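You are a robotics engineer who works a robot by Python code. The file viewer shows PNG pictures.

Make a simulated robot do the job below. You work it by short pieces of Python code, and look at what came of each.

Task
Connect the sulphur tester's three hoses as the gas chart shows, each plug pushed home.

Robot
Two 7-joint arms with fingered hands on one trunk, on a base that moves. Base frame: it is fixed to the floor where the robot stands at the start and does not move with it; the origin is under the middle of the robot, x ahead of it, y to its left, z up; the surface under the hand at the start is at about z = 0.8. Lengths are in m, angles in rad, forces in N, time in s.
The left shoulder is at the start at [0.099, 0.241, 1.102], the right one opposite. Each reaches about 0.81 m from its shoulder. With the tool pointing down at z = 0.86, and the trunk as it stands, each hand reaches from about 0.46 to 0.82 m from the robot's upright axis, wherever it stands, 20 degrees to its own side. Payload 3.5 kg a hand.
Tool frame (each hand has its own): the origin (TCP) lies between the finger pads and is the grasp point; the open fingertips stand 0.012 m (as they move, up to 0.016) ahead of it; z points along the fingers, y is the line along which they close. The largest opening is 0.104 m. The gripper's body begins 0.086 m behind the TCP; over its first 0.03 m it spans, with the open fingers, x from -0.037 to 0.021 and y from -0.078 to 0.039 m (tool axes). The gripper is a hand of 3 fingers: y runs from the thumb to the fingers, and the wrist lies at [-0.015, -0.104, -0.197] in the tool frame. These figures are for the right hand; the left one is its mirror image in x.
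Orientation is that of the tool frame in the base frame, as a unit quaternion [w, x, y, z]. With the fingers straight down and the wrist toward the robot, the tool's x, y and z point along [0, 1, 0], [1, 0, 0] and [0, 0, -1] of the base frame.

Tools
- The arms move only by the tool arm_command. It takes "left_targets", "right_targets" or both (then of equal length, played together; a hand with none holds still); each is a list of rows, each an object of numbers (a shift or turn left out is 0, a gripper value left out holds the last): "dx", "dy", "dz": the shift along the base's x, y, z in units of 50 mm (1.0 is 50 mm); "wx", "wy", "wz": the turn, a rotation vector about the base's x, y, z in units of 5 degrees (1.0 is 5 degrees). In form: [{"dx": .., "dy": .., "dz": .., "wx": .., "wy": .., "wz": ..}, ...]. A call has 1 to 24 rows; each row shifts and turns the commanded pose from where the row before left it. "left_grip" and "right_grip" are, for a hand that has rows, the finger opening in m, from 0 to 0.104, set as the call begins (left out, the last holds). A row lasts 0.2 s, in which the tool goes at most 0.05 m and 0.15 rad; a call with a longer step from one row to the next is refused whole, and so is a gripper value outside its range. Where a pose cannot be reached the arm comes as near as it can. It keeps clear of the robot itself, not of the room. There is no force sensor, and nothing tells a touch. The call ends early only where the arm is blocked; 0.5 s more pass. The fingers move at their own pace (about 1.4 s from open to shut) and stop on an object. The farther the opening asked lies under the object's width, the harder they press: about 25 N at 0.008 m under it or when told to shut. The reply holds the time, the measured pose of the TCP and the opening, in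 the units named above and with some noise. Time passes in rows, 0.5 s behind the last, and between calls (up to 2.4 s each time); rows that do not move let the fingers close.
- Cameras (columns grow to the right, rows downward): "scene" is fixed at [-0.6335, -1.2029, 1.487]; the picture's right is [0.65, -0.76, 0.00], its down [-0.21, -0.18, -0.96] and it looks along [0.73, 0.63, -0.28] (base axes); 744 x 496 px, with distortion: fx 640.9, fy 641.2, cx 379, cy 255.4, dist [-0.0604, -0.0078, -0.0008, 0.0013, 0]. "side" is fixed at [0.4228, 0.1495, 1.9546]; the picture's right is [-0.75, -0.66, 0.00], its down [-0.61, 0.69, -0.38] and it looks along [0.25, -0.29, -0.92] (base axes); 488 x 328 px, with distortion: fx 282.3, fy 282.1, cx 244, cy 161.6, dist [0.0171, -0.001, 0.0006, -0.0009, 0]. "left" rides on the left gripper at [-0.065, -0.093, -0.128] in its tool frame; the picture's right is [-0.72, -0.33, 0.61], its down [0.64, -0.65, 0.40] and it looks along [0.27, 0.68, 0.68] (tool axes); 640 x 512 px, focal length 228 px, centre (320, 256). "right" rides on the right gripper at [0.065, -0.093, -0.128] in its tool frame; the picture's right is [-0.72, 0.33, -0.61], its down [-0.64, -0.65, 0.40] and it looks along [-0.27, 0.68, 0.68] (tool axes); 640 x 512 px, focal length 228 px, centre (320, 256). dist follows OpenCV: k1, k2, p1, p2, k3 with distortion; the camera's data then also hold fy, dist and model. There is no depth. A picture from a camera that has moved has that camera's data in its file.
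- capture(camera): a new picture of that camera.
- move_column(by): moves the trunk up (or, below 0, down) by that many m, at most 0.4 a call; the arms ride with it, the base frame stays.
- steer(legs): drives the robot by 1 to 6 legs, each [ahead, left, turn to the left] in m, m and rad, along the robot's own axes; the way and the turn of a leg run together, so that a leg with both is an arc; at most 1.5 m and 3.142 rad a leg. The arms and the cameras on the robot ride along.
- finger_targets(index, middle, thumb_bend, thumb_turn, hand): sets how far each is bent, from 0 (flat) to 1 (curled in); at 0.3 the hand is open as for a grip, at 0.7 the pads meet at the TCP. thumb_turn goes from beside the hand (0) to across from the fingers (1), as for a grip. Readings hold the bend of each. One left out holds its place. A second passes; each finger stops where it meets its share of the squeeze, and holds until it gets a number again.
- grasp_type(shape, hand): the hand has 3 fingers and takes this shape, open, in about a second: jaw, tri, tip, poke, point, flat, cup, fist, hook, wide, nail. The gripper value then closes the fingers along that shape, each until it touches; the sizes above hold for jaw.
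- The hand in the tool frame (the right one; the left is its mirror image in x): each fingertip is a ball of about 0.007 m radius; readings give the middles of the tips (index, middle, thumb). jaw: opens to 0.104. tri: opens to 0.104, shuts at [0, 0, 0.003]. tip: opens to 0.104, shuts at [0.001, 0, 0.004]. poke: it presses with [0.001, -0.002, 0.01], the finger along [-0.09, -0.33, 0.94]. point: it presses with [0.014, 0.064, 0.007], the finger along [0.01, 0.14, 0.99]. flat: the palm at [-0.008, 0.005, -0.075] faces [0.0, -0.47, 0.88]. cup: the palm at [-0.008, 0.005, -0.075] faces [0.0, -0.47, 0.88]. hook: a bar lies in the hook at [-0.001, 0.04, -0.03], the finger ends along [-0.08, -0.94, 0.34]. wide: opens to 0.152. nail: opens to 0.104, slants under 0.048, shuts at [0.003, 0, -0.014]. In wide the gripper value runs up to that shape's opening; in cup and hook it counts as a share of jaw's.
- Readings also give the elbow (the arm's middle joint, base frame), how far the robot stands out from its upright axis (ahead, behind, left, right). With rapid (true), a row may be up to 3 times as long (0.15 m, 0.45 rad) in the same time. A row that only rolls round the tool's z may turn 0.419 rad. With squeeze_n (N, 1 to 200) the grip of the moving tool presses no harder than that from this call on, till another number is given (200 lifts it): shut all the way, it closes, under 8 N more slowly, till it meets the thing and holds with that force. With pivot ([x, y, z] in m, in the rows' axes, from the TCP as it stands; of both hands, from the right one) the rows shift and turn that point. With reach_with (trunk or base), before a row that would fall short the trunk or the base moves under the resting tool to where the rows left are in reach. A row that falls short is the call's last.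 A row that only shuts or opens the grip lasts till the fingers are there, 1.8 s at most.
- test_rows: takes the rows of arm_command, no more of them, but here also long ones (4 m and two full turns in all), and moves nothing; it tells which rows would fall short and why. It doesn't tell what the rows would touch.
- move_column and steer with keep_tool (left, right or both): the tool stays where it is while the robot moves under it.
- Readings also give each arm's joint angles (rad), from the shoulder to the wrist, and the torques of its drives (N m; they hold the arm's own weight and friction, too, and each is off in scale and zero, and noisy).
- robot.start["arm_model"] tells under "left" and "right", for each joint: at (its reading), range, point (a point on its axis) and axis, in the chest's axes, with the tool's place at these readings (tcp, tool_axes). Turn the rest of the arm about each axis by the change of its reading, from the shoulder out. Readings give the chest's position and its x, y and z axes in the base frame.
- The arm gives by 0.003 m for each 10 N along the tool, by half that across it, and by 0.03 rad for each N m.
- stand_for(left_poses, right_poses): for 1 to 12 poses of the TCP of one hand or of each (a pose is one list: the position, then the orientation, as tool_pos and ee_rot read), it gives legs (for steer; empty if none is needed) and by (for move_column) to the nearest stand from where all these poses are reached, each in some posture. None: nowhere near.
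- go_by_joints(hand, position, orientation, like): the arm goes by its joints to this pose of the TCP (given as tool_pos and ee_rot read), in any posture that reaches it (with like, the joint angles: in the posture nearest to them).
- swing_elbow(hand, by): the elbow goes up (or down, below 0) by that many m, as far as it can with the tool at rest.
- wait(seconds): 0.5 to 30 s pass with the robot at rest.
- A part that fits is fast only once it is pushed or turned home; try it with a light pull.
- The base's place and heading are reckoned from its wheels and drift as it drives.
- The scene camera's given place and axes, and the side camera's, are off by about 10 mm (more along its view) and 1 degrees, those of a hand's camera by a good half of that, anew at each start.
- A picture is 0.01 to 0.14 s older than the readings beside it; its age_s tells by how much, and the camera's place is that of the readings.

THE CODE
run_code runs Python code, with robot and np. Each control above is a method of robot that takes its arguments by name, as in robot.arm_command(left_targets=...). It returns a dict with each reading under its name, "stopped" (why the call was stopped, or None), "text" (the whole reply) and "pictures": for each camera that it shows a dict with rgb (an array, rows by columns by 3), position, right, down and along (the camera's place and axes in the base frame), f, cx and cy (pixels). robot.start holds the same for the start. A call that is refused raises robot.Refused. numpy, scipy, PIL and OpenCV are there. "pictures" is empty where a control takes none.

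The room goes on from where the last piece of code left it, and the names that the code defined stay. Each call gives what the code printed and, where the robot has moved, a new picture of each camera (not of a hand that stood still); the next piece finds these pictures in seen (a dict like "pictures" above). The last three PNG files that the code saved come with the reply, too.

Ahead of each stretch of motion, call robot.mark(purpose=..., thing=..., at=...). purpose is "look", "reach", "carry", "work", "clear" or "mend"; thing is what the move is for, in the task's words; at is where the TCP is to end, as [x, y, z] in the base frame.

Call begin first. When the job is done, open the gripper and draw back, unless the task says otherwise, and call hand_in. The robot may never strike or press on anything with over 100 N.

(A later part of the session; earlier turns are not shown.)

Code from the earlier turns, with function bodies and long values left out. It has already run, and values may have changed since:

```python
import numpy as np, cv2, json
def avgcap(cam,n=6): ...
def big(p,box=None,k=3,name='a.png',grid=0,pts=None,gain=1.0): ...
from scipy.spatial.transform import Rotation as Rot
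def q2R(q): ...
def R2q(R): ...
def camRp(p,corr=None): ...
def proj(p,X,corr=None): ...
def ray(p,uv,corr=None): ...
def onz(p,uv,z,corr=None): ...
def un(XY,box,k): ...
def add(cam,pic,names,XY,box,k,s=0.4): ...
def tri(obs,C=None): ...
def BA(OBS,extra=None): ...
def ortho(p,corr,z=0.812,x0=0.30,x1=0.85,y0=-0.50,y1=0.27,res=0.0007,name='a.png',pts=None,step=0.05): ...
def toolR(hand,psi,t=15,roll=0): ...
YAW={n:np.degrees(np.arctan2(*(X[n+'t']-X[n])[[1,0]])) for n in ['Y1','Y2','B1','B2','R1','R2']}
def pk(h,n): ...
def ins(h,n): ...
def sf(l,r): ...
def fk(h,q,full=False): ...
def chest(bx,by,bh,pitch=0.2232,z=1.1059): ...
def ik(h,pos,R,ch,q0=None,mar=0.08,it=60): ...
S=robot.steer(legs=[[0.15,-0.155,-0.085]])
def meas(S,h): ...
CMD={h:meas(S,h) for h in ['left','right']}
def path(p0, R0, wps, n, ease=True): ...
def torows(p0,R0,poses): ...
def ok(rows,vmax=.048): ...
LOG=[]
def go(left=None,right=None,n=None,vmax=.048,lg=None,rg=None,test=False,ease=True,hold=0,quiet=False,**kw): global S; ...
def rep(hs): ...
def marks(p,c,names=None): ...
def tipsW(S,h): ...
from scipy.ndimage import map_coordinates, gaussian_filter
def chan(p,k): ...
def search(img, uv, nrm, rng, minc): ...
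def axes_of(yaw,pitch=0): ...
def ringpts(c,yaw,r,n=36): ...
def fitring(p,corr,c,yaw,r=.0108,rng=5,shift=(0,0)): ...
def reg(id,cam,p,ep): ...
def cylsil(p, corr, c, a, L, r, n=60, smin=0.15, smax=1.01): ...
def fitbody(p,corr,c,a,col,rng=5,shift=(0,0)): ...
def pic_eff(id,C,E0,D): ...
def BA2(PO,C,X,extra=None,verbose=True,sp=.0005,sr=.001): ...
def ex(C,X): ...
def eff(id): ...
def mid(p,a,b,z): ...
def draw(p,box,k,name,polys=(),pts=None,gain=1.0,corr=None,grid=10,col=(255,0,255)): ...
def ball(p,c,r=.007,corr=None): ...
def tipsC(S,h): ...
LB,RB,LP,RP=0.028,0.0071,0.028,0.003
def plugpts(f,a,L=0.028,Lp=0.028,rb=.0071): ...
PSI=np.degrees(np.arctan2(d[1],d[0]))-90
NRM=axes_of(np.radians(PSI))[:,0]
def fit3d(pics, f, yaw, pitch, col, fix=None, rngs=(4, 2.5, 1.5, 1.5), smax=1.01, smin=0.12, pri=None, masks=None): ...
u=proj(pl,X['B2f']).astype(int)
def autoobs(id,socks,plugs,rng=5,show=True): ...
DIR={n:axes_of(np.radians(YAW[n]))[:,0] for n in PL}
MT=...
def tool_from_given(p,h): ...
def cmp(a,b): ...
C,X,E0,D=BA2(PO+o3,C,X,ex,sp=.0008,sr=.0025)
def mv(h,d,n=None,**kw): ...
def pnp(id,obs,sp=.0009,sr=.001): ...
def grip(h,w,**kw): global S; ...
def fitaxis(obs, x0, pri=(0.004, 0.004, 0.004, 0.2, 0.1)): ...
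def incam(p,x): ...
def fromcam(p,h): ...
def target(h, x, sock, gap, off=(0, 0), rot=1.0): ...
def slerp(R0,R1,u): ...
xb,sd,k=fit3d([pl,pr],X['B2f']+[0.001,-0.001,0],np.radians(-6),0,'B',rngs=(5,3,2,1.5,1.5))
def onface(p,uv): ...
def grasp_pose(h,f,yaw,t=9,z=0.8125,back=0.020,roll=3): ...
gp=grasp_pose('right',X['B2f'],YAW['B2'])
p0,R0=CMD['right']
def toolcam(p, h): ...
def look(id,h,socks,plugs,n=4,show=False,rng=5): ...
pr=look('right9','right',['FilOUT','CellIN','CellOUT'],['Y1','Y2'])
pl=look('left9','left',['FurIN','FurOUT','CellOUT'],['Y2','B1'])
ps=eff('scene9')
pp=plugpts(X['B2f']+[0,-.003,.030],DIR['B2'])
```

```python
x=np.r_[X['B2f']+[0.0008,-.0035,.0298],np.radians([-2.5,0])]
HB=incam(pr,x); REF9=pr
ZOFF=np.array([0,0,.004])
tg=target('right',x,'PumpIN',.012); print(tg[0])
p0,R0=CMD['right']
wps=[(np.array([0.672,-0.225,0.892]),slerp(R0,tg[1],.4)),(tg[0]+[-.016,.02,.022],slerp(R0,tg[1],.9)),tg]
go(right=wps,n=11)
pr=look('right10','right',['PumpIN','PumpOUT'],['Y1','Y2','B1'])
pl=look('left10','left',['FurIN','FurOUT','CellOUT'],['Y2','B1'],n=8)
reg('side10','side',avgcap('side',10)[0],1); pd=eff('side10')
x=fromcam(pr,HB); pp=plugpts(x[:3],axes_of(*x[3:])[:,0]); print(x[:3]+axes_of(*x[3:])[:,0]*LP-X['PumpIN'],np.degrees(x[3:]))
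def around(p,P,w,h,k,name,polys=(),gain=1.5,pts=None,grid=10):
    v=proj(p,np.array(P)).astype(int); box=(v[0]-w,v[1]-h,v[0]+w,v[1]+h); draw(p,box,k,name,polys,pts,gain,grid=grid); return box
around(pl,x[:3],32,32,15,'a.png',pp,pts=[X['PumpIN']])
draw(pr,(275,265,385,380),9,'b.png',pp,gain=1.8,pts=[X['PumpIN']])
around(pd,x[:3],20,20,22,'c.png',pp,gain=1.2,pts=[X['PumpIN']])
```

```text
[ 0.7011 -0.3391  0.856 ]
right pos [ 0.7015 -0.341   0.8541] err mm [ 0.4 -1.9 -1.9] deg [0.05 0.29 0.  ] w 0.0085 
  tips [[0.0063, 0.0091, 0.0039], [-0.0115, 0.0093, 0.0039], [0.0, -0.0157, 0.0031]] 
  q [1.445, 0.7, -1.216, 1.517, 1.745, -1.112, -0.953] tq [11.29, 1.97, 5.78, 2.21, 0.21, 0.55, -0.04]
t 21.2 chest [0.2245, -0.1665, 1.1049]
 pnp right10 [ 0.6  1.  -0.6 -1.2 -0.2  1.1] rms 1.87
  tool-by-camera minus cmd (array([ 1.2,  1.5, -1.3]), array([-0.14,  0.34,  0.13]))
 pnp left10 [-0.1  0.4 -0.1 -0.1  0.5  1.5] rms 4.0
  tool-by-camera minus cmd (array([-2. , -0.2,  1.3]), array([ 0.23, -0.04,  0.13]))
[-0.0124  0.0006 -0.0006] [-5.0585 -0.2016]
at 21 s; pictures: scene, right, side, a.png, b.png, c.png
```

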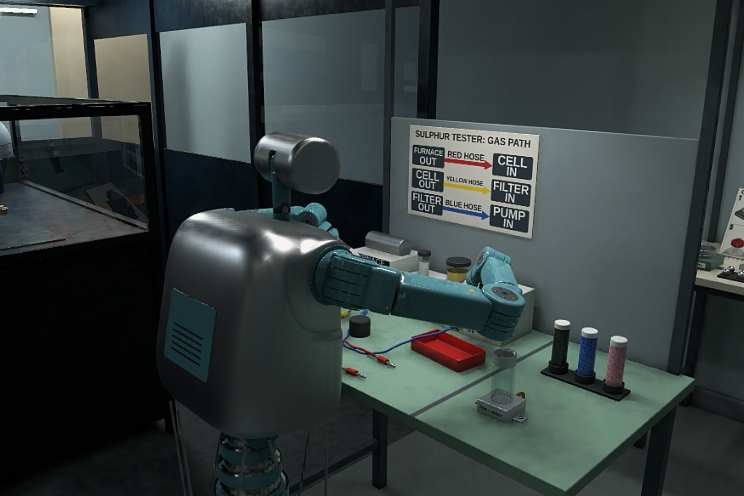

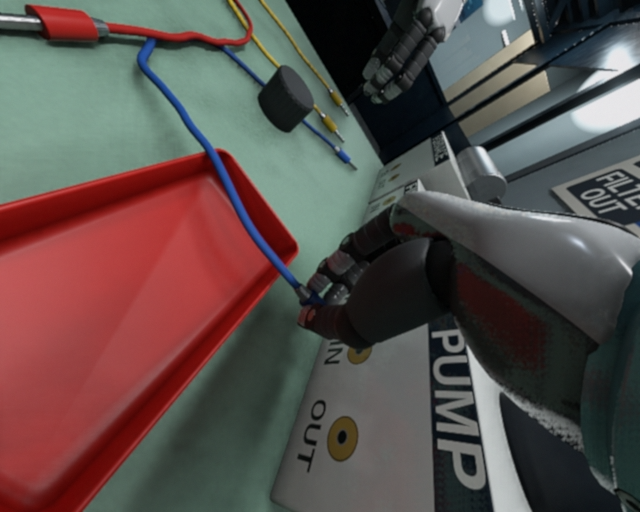

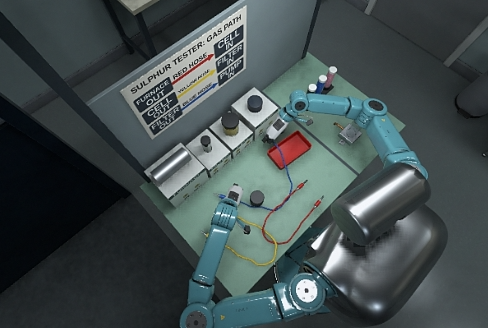

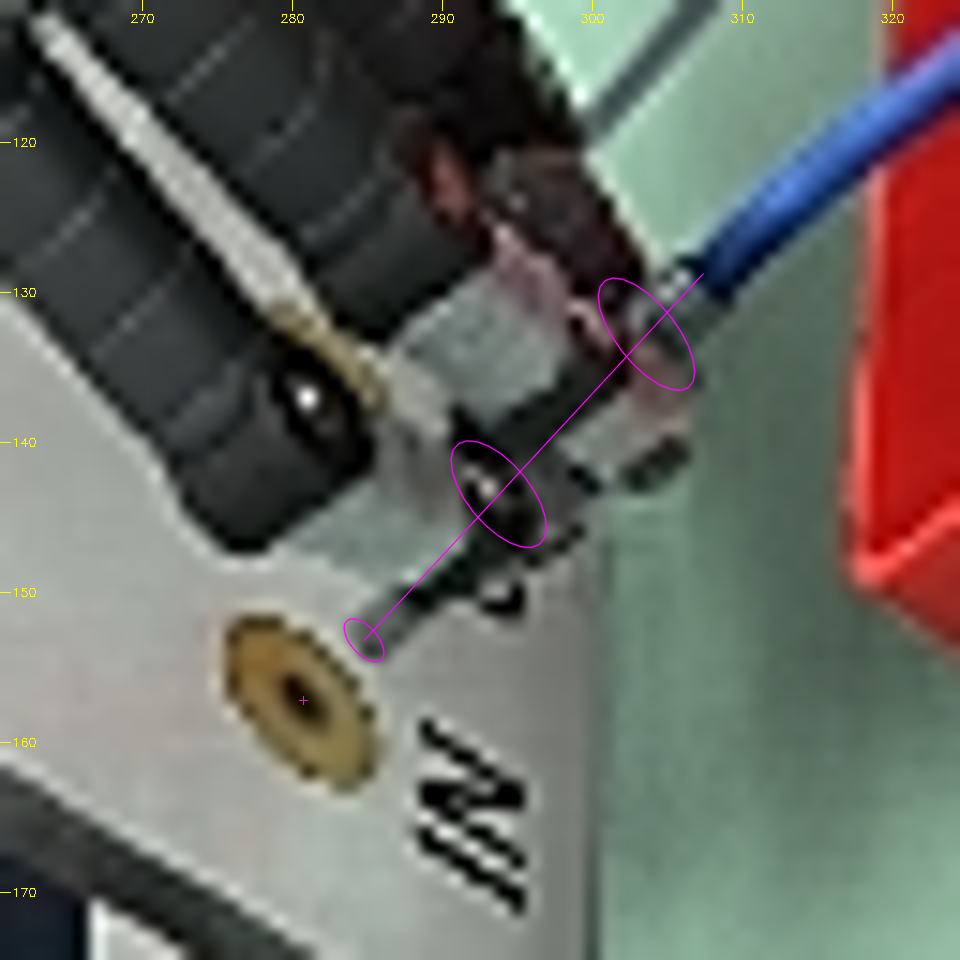

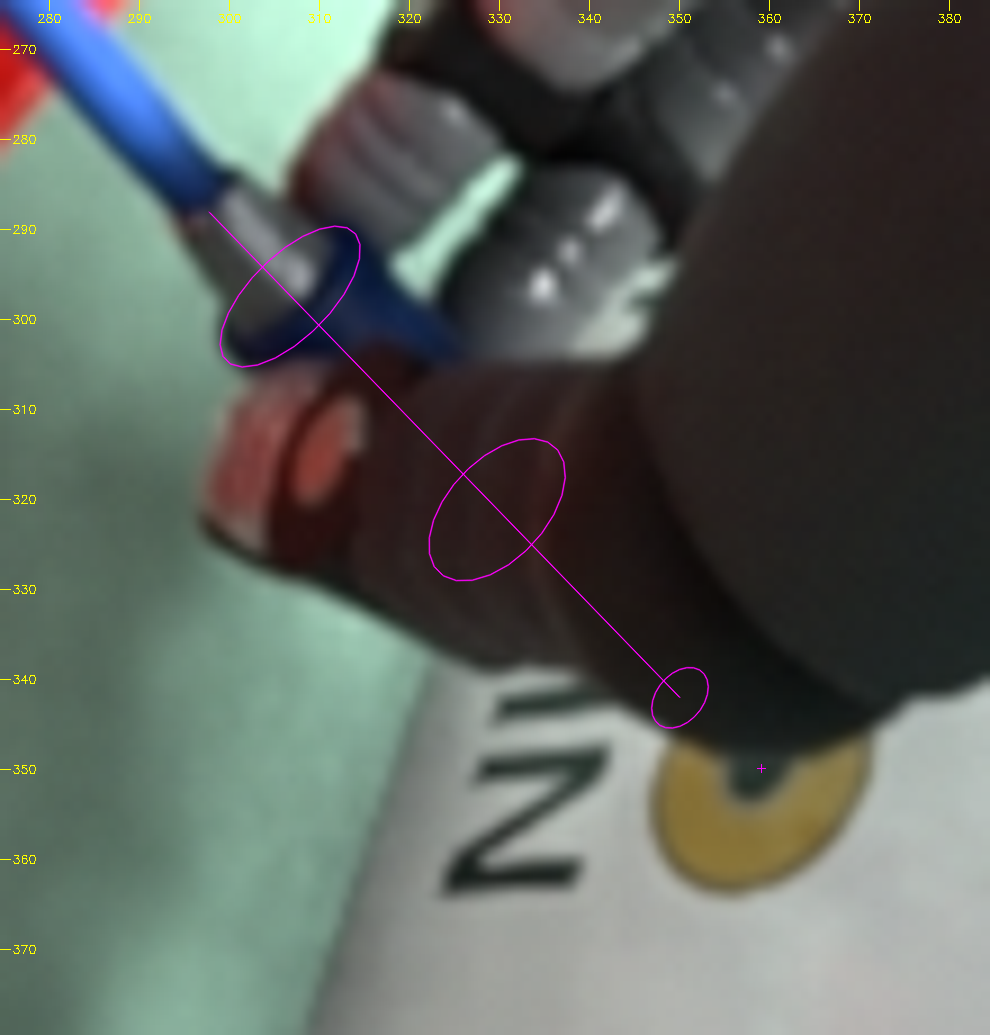

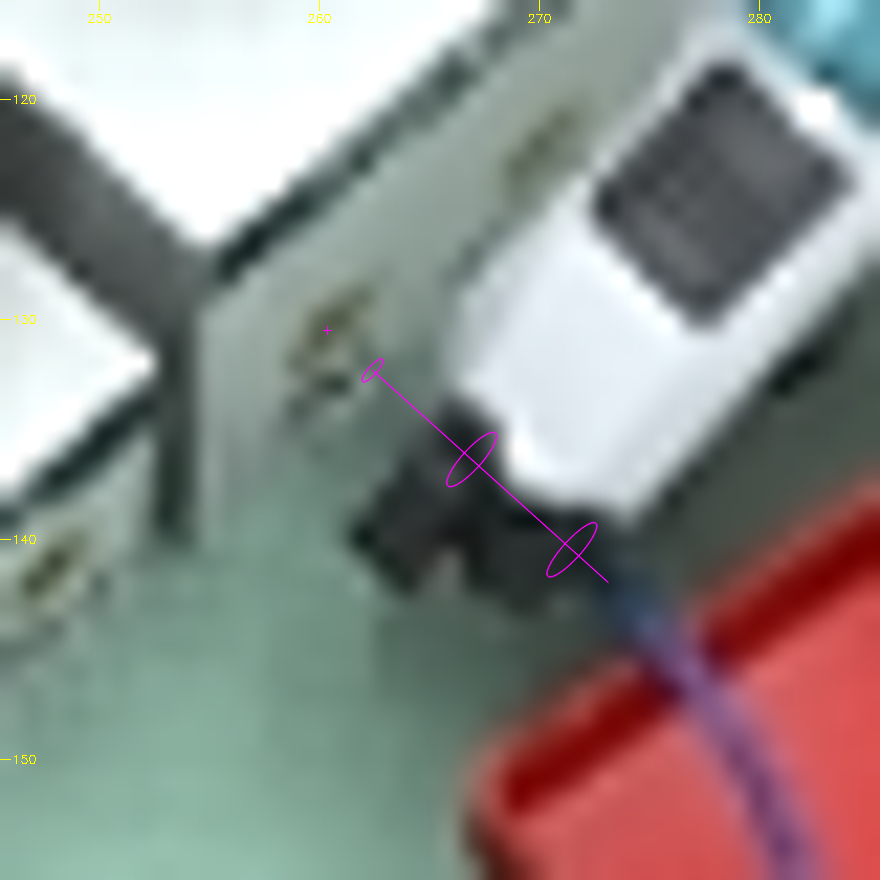

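```python
D.pop('right10'); D.pop('left10')
o=autoobs('right10',['PumpIN','PumpOUT'],['Y1','Y2','B1']); pr=pnp('right10',[q for q in o if q[1]!='B1f'])
o=autoobs('left10',['FurIN','FurOUT','CellOUT','PumpIN'],['Y2','B1']); pl=pnp('left10',[q for q in o if q[1]!='B1f'])
x=fromcam(pr,HB); pp=plugpts(x[:3],axes_of(*x[3:])[:,0]); print(x[:3]+axes_of(*x[3:])[:,0]*LP-X['PumpIN'],np.degrees(x[3:]))
draw(pl,(272,142,297,167),36,'a.png',pp[2:3],gain=1.5,pts=[X['PumpIN']],grid=5)
draw(pr,(285,272,335,322),18,'b.png',pp,gain=2.6,grid=5)
draw(pr,(335,330,380,375),18,'c.png',pp+[ringpts(X['PumpIN'],np.radians(PSI),.011),ringpts(X['PumpIN'],np.radians(PSI),.0033)],gain=1.6,grid=5)
```

```text
right10 PumpIN [359.1 349.8] 0.61 0.09 [0.2 0.7]
  right10 PumpOUT [341.7 437. ] 1.00 0.09 [-0.1  1.8]
  right10 Y1 [339.8 103.5] 1.00 0.10 [ 0.27 -0.19  0.01 -0.49]
  right10 Y2 [334.3 129.4] 1.00 0.13 [ 0.97  0.1  -0.01 -0.61]
  right10 B1 [335.3 147.9] 0.91 0.24 [ 0.38 -1.5  -0.21 -2.56]
 pnp right10 [ 0.1  0.9 -0.3 -1.2 -0.2  0.9] rms 1.01
  left10 FurIN [259.4 437.7] 1.00 0.05 [-0.3 -0.9]
  left10 FurOUT [264.1 375.6] 1.00 0.05 [-0.2 -0.9]
  left10 CellOUT [278.2 189.6] 1.00 0.12 [-0.  -0.5]
  left10 PumpIN [280.6 157.4] 1.00 0.16 [-0.  -0.2]
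  left10 Y2 [380.6 354.8] 1.00 0.11 [-0.62 -0.62 -0.04  0.05]
  left10 B1 [357.8 311.6] 1.00 0.24 [ 2.27  1.33 -0.38 -4.29]
 pnp left10 [-0.2  0.7 -0.2 -0.4  0.1  0.7] rms 0.6
[-0.0128  0.0006 -0.0003] [-5.0691 -0.2019]
at 21 s; pictures: a.png, b.png, c.png
```

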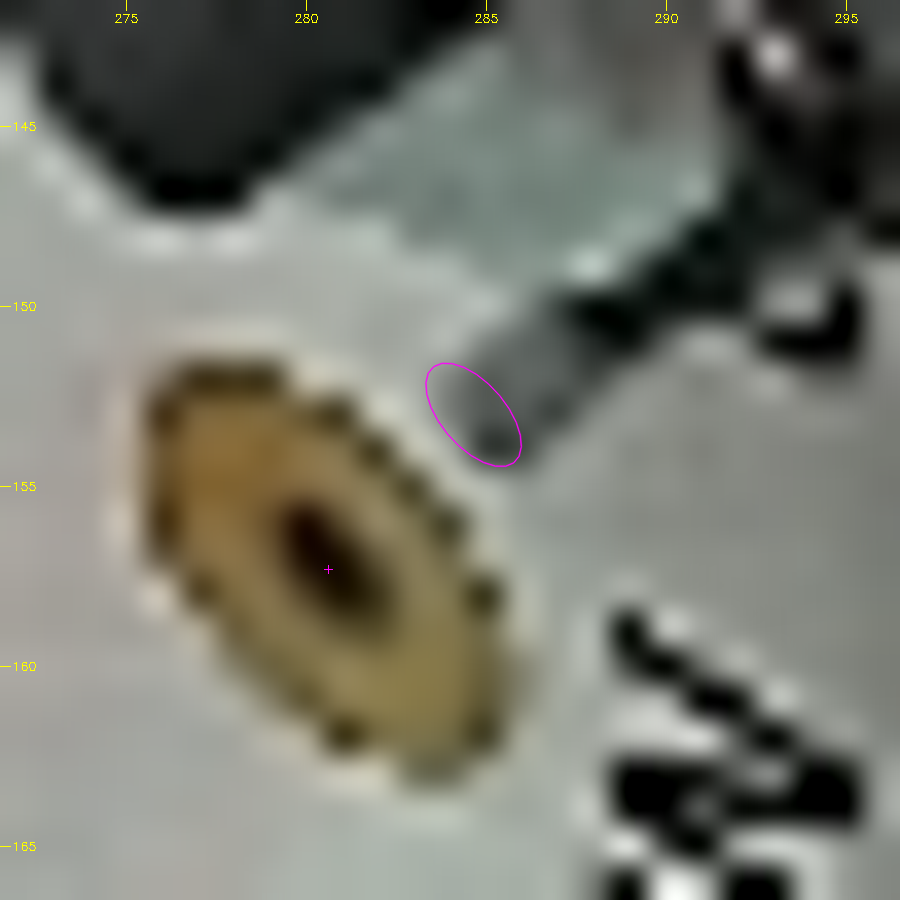

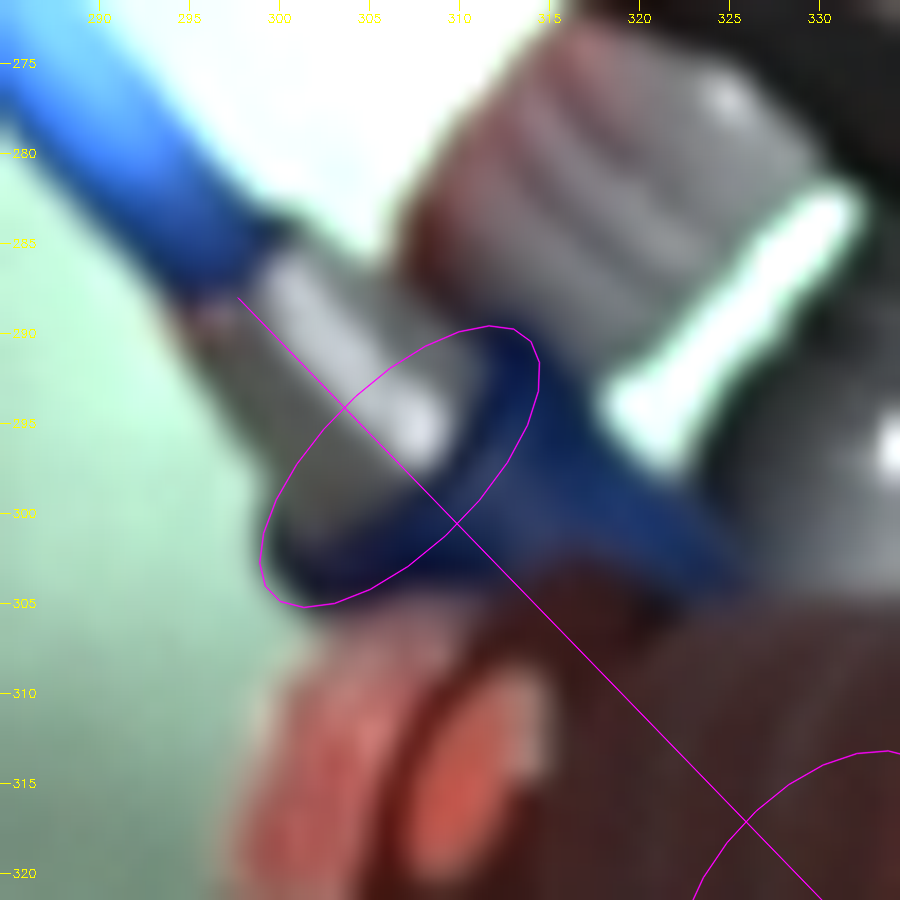

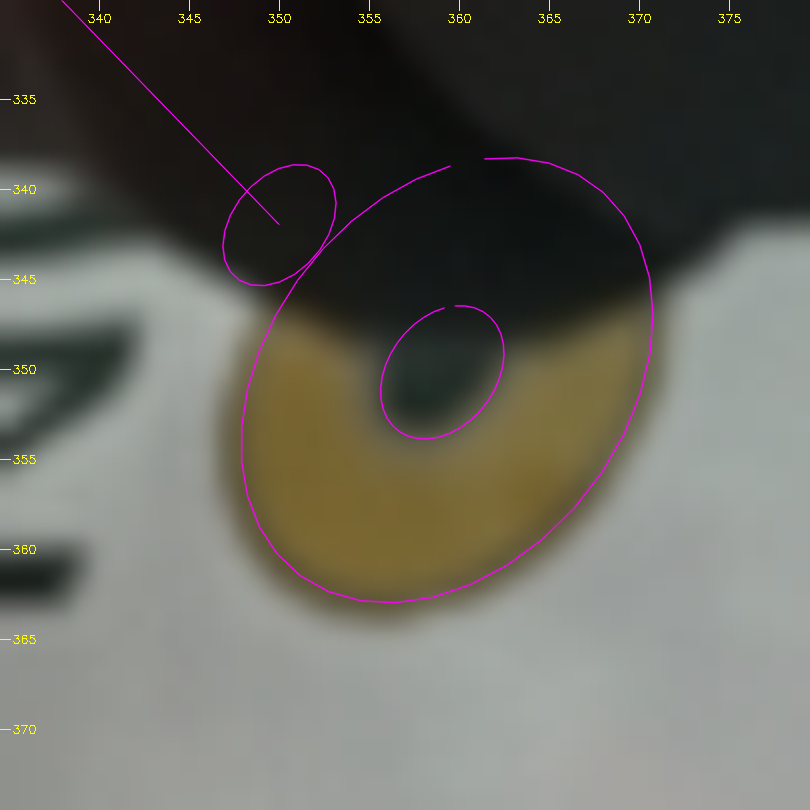

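```python
T0=x[:3]+NRM*LP; AP=axes_of(np.radians(PSI))
for p,nm in [(pl,'left'),(pr,'right'),(pd,'side')]:
    print(nm,[ (proj(p,T0+AP[:,i]*.001)-proj(p,T0)).round(2) for i in range(3)])
x2=fitaxis([(pl,LP,(285.2,153.2),.25,.5),(pr,-.028,(307.0,296.9),.4,.5),(pr,-.038,(297.4,286.6),.5,2),(pl,-.038,(307.3,129.1),.4,2)],x,pri=(.001,.0012,.0012,.04,.04))
def rel(x,sock): 
    r=(x[:3]+axes_of(*x[3:])[:,0]*LP-X[sock])@AP*1000; print('tip rel socket (in,left,up) mm',r.round(1),'yaw,pitch err',(np.degrees(x[3:])-[PSI,0]).round(1)); return r
rel(x2,'PumpIN'); HB=incam(pr,x2)
tg=target('right',x2,'PumpIN',.003,rot=.7)
robot.mark(purpose='work',thing='blue hose plug into PUMP IN',at=[float(v) for v in tg[0]+NRM*.031])
go(right=[tg],n=2)
pr=look('right11','right',['PumpOUT'],['Y1'])
pl=look('left11','left',['FurIN','FurOUT','CellOUT'],[],n=8)
x=fromcam(pr,HB); rel(x,'PumpIN'); pp=plugpts(x[:3],axes_of(*x[3:])[:,0])
draw(pl,(268,140,298,170),30,'a.png',pp[2:3],gain=1.5,pts=[X['PumpIN']],grid=5)
draw(pl,(268,140,298,170),30,'b.png',[],gain=1.5,grid=5)
```

```text
left [array([-0.31,  0.33]), array([-0.03,  0.38]), array([-0.44, -0.3 ])]
right [array([0.69, 0.71]), array([ 0.26, -1.11]), array([ 1.02, -0.12])]
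side [array([-0.16, -0.14]), array([-0.16,  0.14]), array([ 0.01, -0.11])]
front [ 0.7211 -0.3446  0.8554] tip [ 0.749  -0.3475  0.8549] yaw,pitch [-6.  -0.9] sd [0.4 0.5 0.4 1.  0.6] res [ 0.2  0.4  0.1 -0.4 -0.   0.6  0.3 -0. ]
tip rel socket (in,left,up) mm [-12.6  -0.8  -1.3] yaw,pitch err [-0.8 -0.9]
right pos [ 0.7124 -0.3403  0.8564] err mm [ 1.8 -0.7 -0.3] deg [-0.08 -0.12 -0.17] w 0.0085 
  tips [[0.0063, 0.0091, 0.0039], [-0.0115, 0.0093, 0.0039], [-0.0015, -0.0153, 0.0035]] 
  q [1.47, 0.681, -1.244, 1.473, 1.763, -1.096, -0.991] tq [12.42, 1.22, 5.67, 2.13, 0.22, 0.52, -0.06]
t 22.3 chest [0.2226, -0.1652, 1.1056]
 pnp right11 [-0.2  1.2  0.3 -0.3 -0.1  0.8] rms 0.37
  tool-by-camera minus cmd (array([ 1.7,  1.8, -0.7]), array([-0.17, -0.11, -0.07]))
 pnp left11 [-0.   0.8 -0.4 -0.4  0.2  0.4] rms 0.3
  tool-by-camera minus cmd (array([-1.9,  0.1,  1. ]), array([ 0.22, -0.04,  0.06]))
tip rel socket (in,left,up) mm [-2.2  0.3  0.6] yaw,pitch err [-0.4  0.2]
at 23 s; pictures: scene, right, side, a.png, b.png
```

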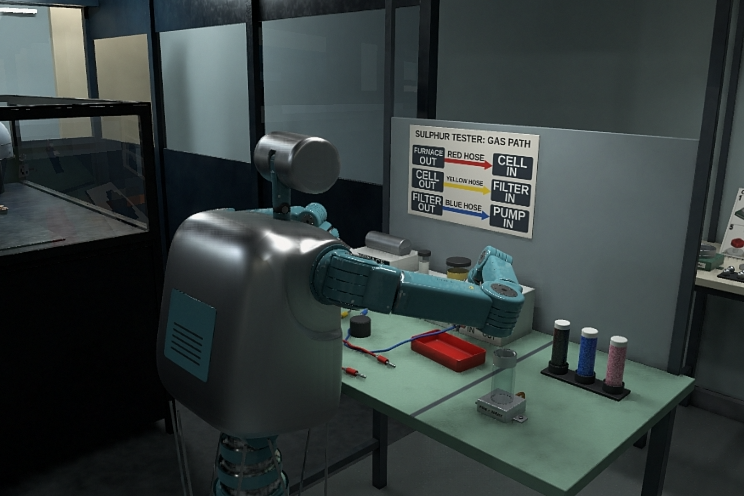

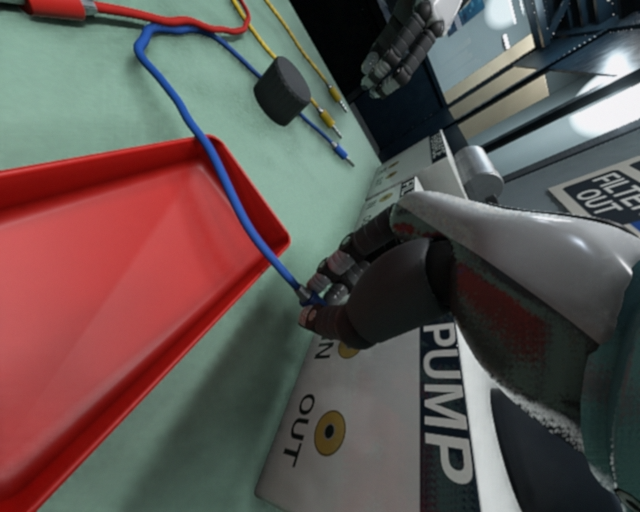

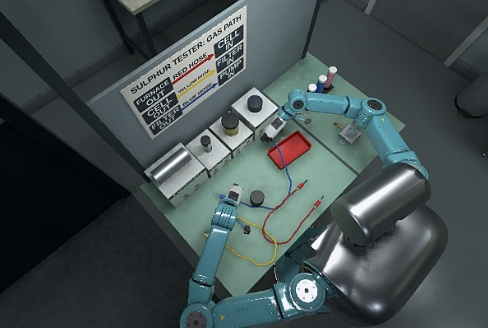

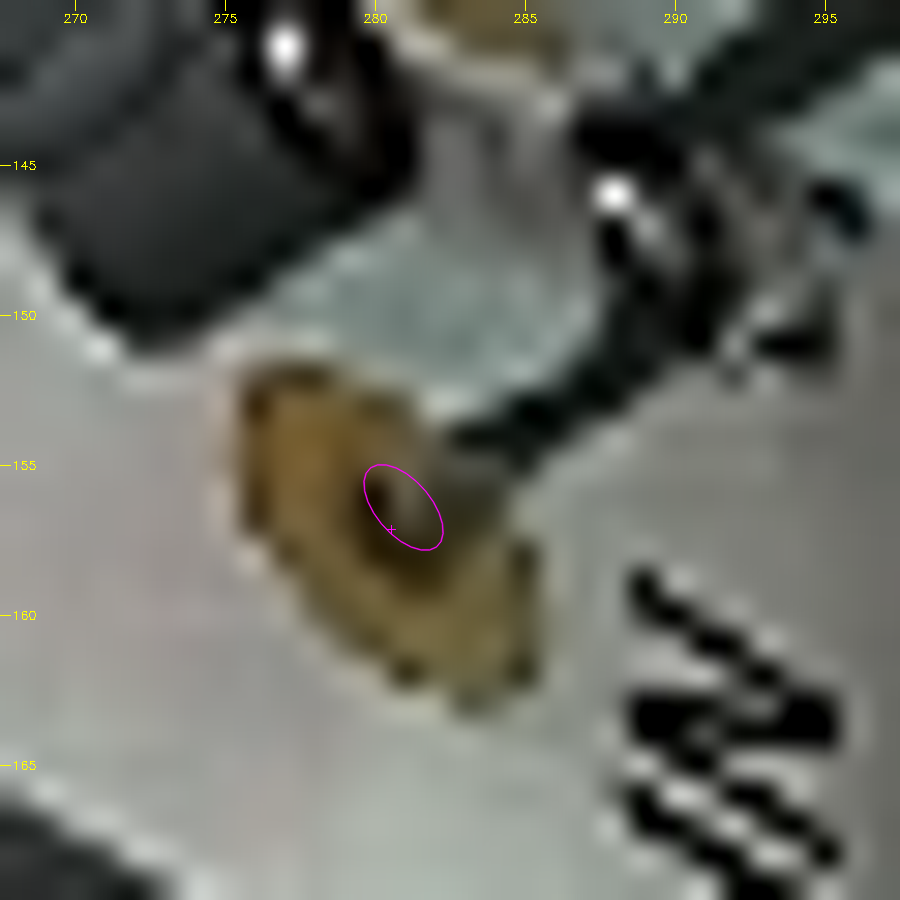

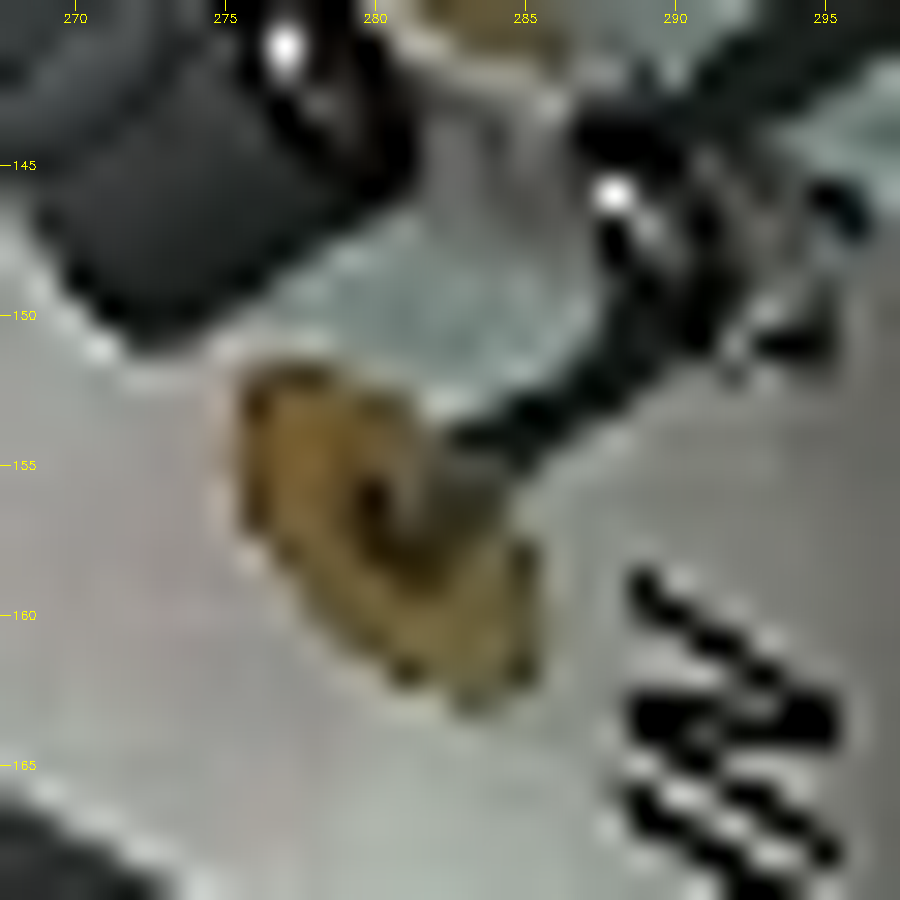

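```python
mv('right',NRM*.014,3)
pr=look('right12','right',['PumpOUT'],['Y1'])
pl=look('left12','left',['FurIN','FurOUT','CellOUT'],[],n=6)
x=fromcam(pr,HB); rel(x,'PumpIN'); pp=plugpts(x[:3],axes_of(*x[3:])[:,0])
around(pl,x[:3],26,26,17,'a.png',pp,pts=[X['PumpIN']])
draw(pr,(280,267,365,352),11,'b.png',pp,gain=2.2)
```

```text
right pos [ 0.7237 -0.3411  0.8566] err mm [-0.8 -0.2 -0.1] deg [-0.09 -0.   -0.06] w 0.0085 
  tips [[0.0063, 0.0091, 0.0039], [-0.0106, 0.0074, 0.0036], [-0.0007, -0.0156, 0.0024]] 
  q [1.477, 0.644, -1.236, 1.398, 1.775, -1.119, -1.03] tq [13.23, 0.94, 6.43, 1.27, -0.06, 1.1, -0.24]
t 23.6 chest [0.2222, -0.1652, 1.1056]
 pnp right12 [ 0.3  1.3  1.  -0.6 -0.3  1.2] rms 0.66
  tool-by-camera minus cmd (array([0.1, 2.4, 0.1]), array([-0.1 ,  0.12, -0.05]))
 pnp left12 [ 0.   0.9 -0.4 -0.3  0.2  0.4] rms 0.36
  tool-by-camera minus cmd (array([-2.1,  0. ,  1.3]), array([ 0.23, -0.08,  0.06]))
tip rel socket (in,left,up) mm [10.2  0.8  1.2] yaw,pitch err [-0.4 -0.1]
at 24 s; pictures: scene, right, side, a.png, b.png
```

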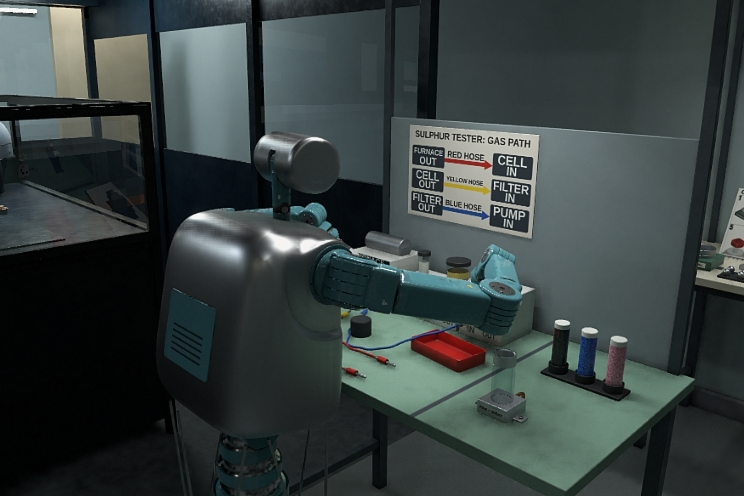

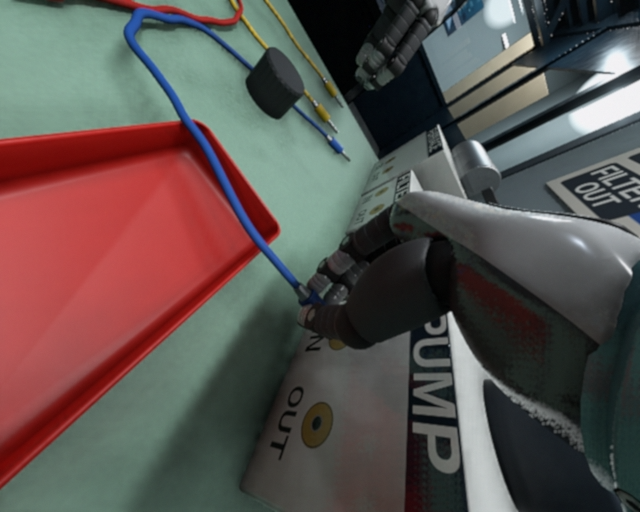

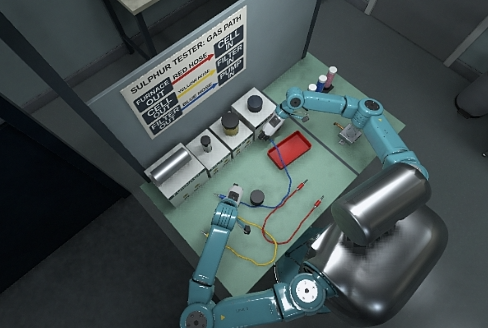

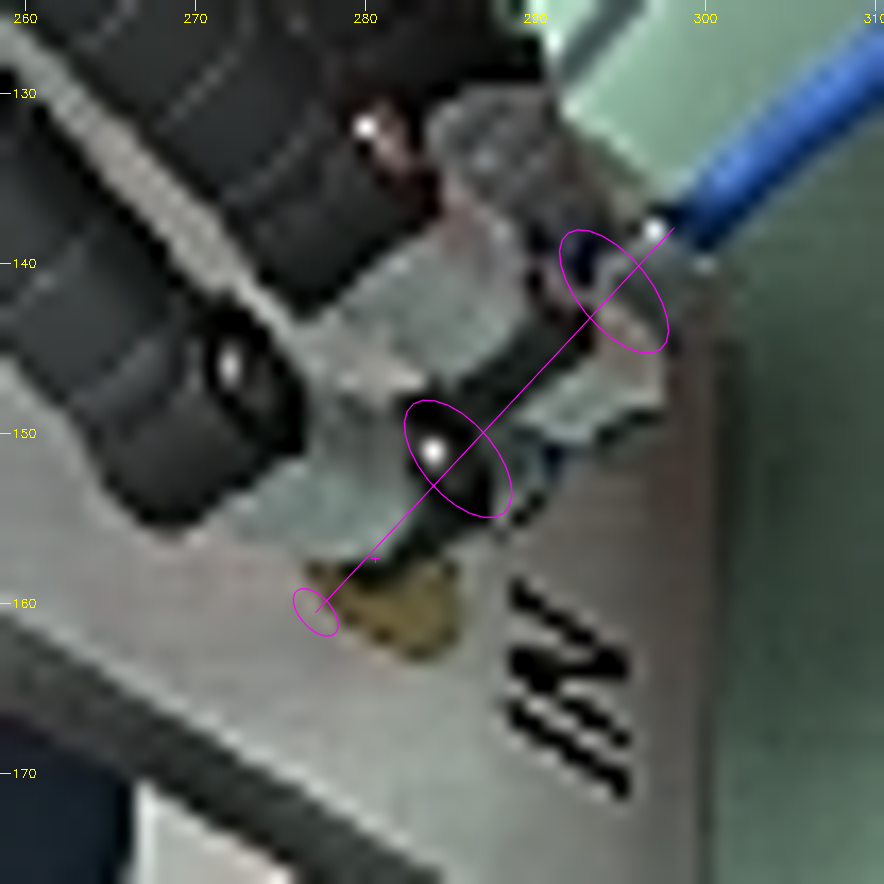

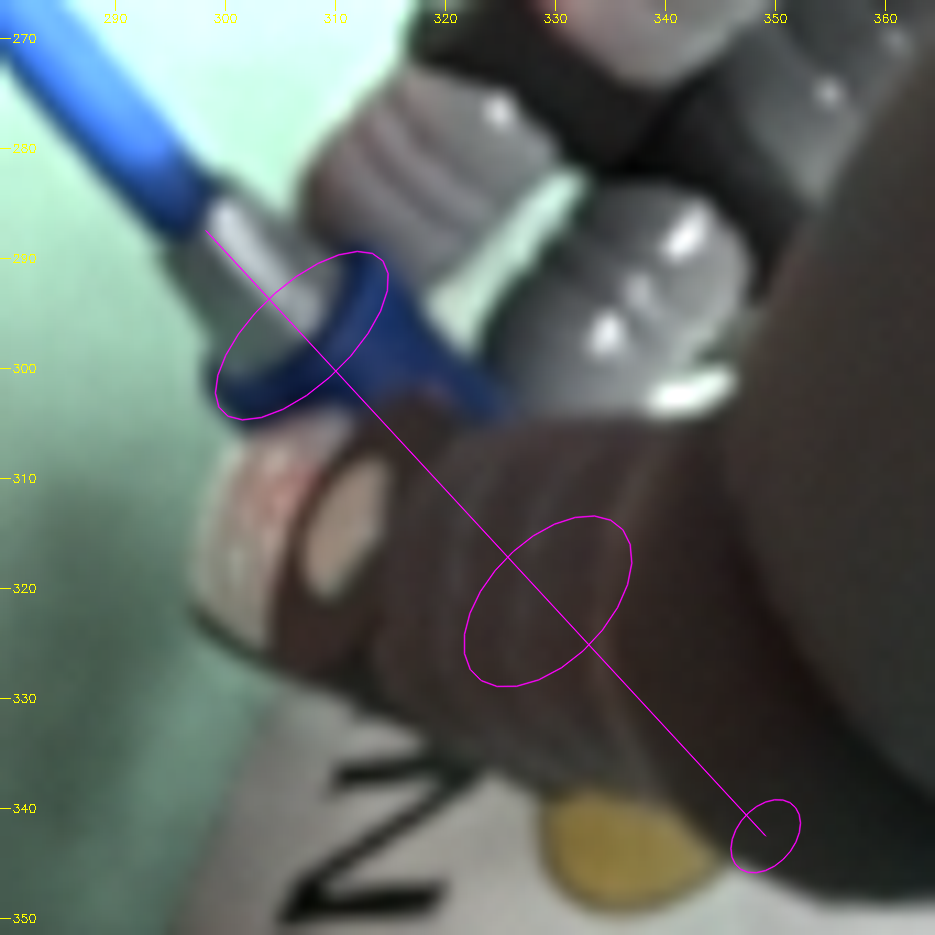

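```python
def force(h,S_,tq0):
    q=S_[h+'_joint angles']; x_,R_,P_,A_=fk(h,q,True); J=np.cross(A_,x_-P_)  # 7x3
    cR=np.array(S_['chest axes']).T; dt=np.array(S_[h+'_joint torques'])-tq0; w=1/np.array([.4,.4,.3,.25,.1,.1,.06])
    F=np.linalg.lstsq(J*w[:,None],dt*w,rcond=None)[0]; F=cR@F; print(' force on world (in,left,up) N',(F@AP).round(1)); return F
TQ0=np.mean([LOG[-2][1]['right_joint torques'],LOG[-3][1]['right_joint torques']],0)
force('right',S,TQ0)
mv('right',NRM*.012+[0,-.0004,-.0007],3,squeeze_n=13)
force('right',S,TQ0)
pr=look('right13','right',['PumpOUT'],['Y1'])
pl=look('left13','left',['FurIN','FurOUT','CellOUT'],[],n=6)
x=fromcam(pr,HB); rel(x,'PumpIN'); pp=plugpts(x[:3],axes_of(*x[3:])[:,0])
around(pl,x[:3],26,26,17,'a.png',pp,pts=[X['PumpIN']])
draw(pr,(280,267,365,352),11,'b.png',pp,gain=2.2)
```

```text
force on world (in,left,up) N [3.2 0.5 0.4]
right pos [ 0.7341 -0.3414  0.8576] err mm [-2.4  0.9  1.6] deg [-0.2   0.35  0.06] w 0.0078 
  tips [[0.0048, 0.0083, 0.0035], [-0.0106, 0.0074, 0.0036], [0.0017, -0.015, 0.003]] 
  q [1.484, 0.613, -1.229, 1.33, 1.784, -1.14, -1.065] tq [14.67, 0.74, 7.06, 0.38, -0.79, 2.41, -0.49]
t 24.6 chest [0.2237, -0.1668, 1.1057]
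 force on world (in,left,up) N [10.   2.1 -0.6]
 pnp right13 [ 1.   0.7  0.5 -1.2 -0.4  0.9] rms 0.81
  tool-by-camera minus cmd (array([-2.9,  2.6,  0.9]), array([-0.22,  0.33,  0.11]))
 pnp left13 [ 0.   0.8 -0.3 -0.3  0.2  0.4] rms 0.33
  tool-by-camera minus cmd (array([-2.6, -0. ,  1.5]), array([ 0.23, -0.11,  0.06]))
tip rel socket (in,left,up) mm [19.2  0.5  1.1] yaw,pitch err [-0.3 -0.3]
at 25 s; pictures: scene, right, side, a.png, b.png
```

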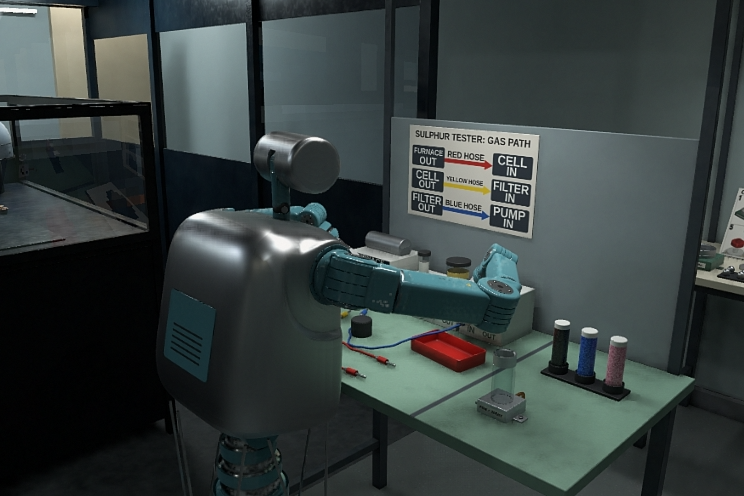

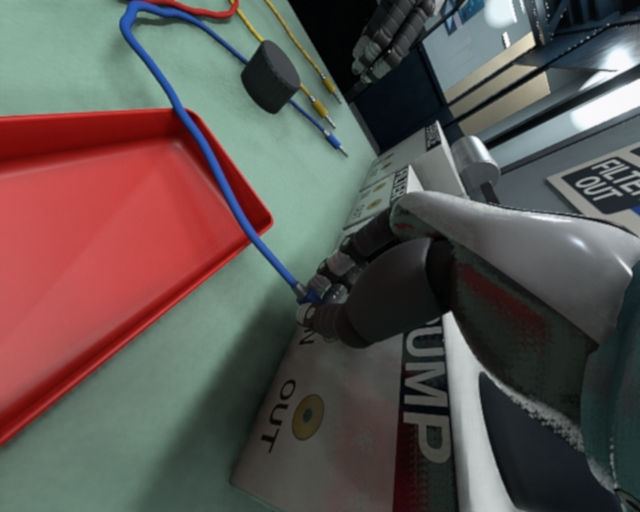

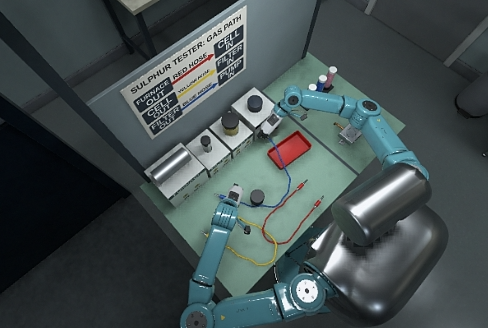

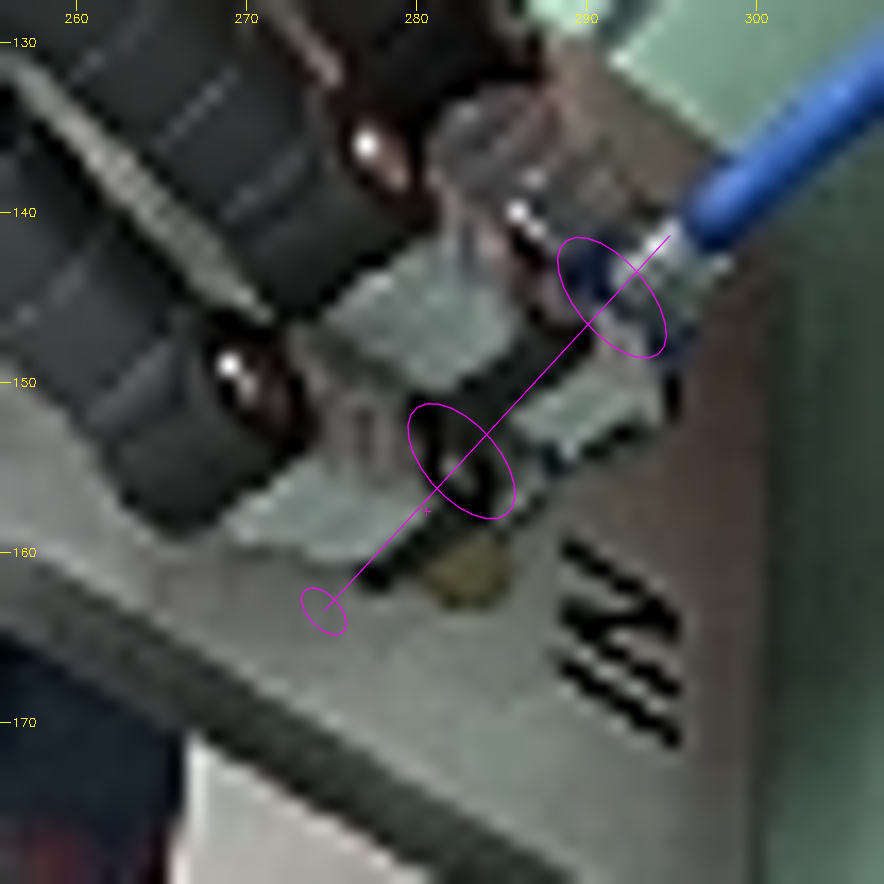

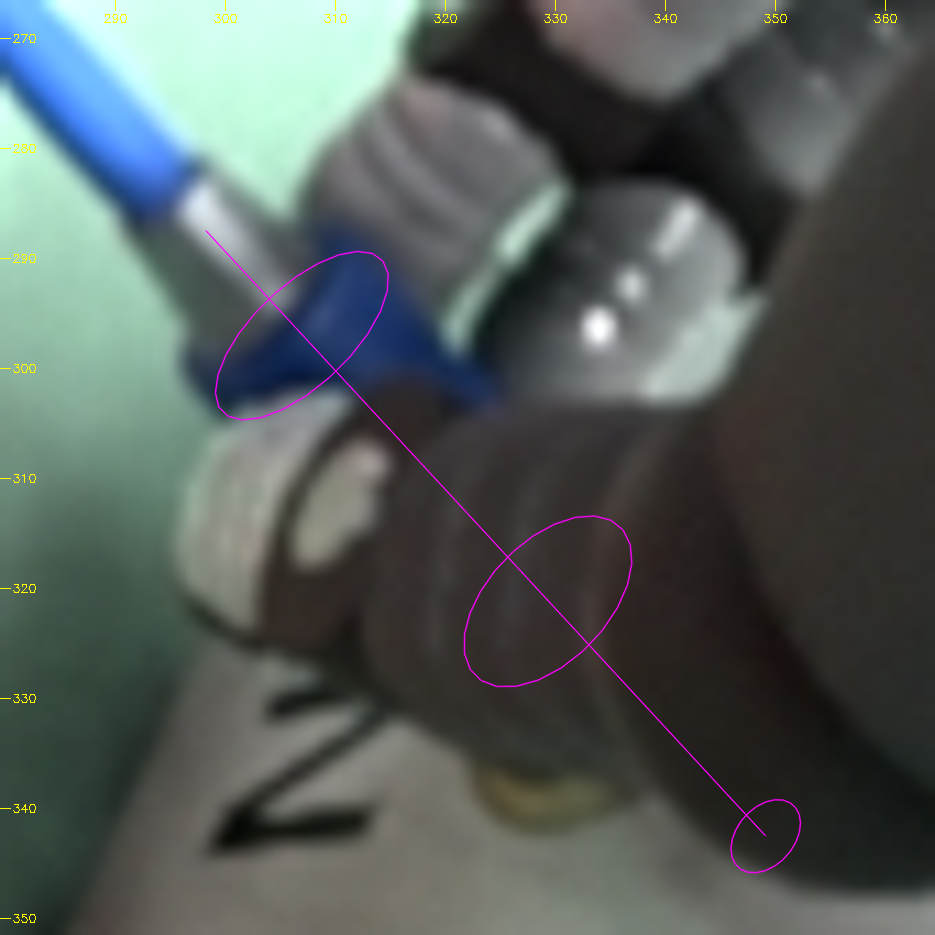

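```python
def depth(p,sock,col,d0,lat=True,show=True):
    # depth of the pin from the hose/collar junction and the rear rim, by matching the colour mask of a rendered plug
    best=[]
    img=chan(p,col); 
    def rim(v):
        f=X[sock]+NRM*(v[0]-LP)+AP[:,1]*v[1]; Rr,c=camRp(p); ph=np.arange(72)*2*np.pi/72
        cir=np.outer(np.cos(ph),AP[:,1])+np.outer(np.sin(ph),AP[:,2]); k=cir@(c-f)/np.linalg.norm(c-f)>0.25
        return f-NRM*LB+cir[k]*.0056, f-NRM*(LB+.0098)+cir[k]*.0032
    for d in np.arange(d0-.008,d0+.008,.0002):
        for l in (np.arange(-.003,.0031,.0005) if lat else [0]):
            a,b=rim([d,l]); s=0
            for Q,sg in [(a,1),(b,-1)]:
                u1=proj(p,Q+NRM*.0012*sg); u0=proj(p,Q-NRM*.0012*sg)
                s+=np.mean(map_coordinates(img,u1.T[::-1],order=1)-map_coordinates(img,u0.T[::-1],order=1))
            best.append((s,d,l))
    s,d,l=max(best)
    if show: print(' depth mm %.1f lat %.1f score %.1f'%(d*1e3,l*1e3,s))
    return d
for i,d0 in [('right11',-.002),('right12',.01),('right13',.017)]: depth(eff(i),'PumpIN','B',d0)
mv('right',NRM*.007+[0,-.001,-.0005],2,squeeze_n=22)
force('right',S,TQ0)
pr=look('right14','right',['PumpOUT'],['Y1'])
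pl=look('left14','left',['FurIN','FurOUT','CellOUT'],[],n=6)
x=fromcam(pr,HB); rel(x,'PumpIN'); d=depth(pr,'PumpIN','B',.022); pp=plugpts(X['PumpIN']+NRM*(d-LP),NRM)
around(pl,x[:3],26,26,17,'a.png',pp,pts=[X['PumpIN']])
draw(pr,(280,267,365,352),11,'b.png',pp,gain=2.2)
```

```text
depth mm -3.4 lat 1.0 score 24.0
 depth mm 8.6 lat 2.5 score 26.0
 depth mm 15.4 lat 1.5 score 40.8
right pos [ 0.7399 -0.344   0.8573] err mm [-3.6 -0.   1.8] deg [-0.06  0.11 -0.28] w 0.0057 
  tips [[0.01, 0.008, 0.0036], [-0.0113, 0.0073, 0.003], [0.0033, -0.0139, 0.003]] 
  q [1.489, 0.593, -1.223, 1.286, 1.787, -1.148, -1.087] tq [13.57, 0.58, 5.81, 0.36, -0.91, 2.18, -0.52]
t 25.5 chest [0.2237, -0.1667, 1.1057]
 force on world (in,left,up) N [ 9.7  2.2 -3.2]
 pnp right14 [-0.3  1.8  0.7 -0.7 -0.2  2. ] rms 0.92
  tool-by-camera minus cmd (array([-2.3,  2.5,  2.4]), array([-0.18,  0.1 , -0.2 ]))
 pnp left14 [ 0.5 -0.4  1.4 -1.3 -0.4  0.3] rms 0.39
  tool-by-camera minus cmd (array([-2.5,  0.2,  1.6]), array([ 0.23, -0.07,  0.02]))
tip rel socket (in,left,up) mm [26.8 -0.8  2.3] yaw,pitch err [-0.6 -0. ]
 depth mm 19.4 lat 0.0 score 48.5
at 26 s; pictures: scene, right, side, a.png, b.png
```

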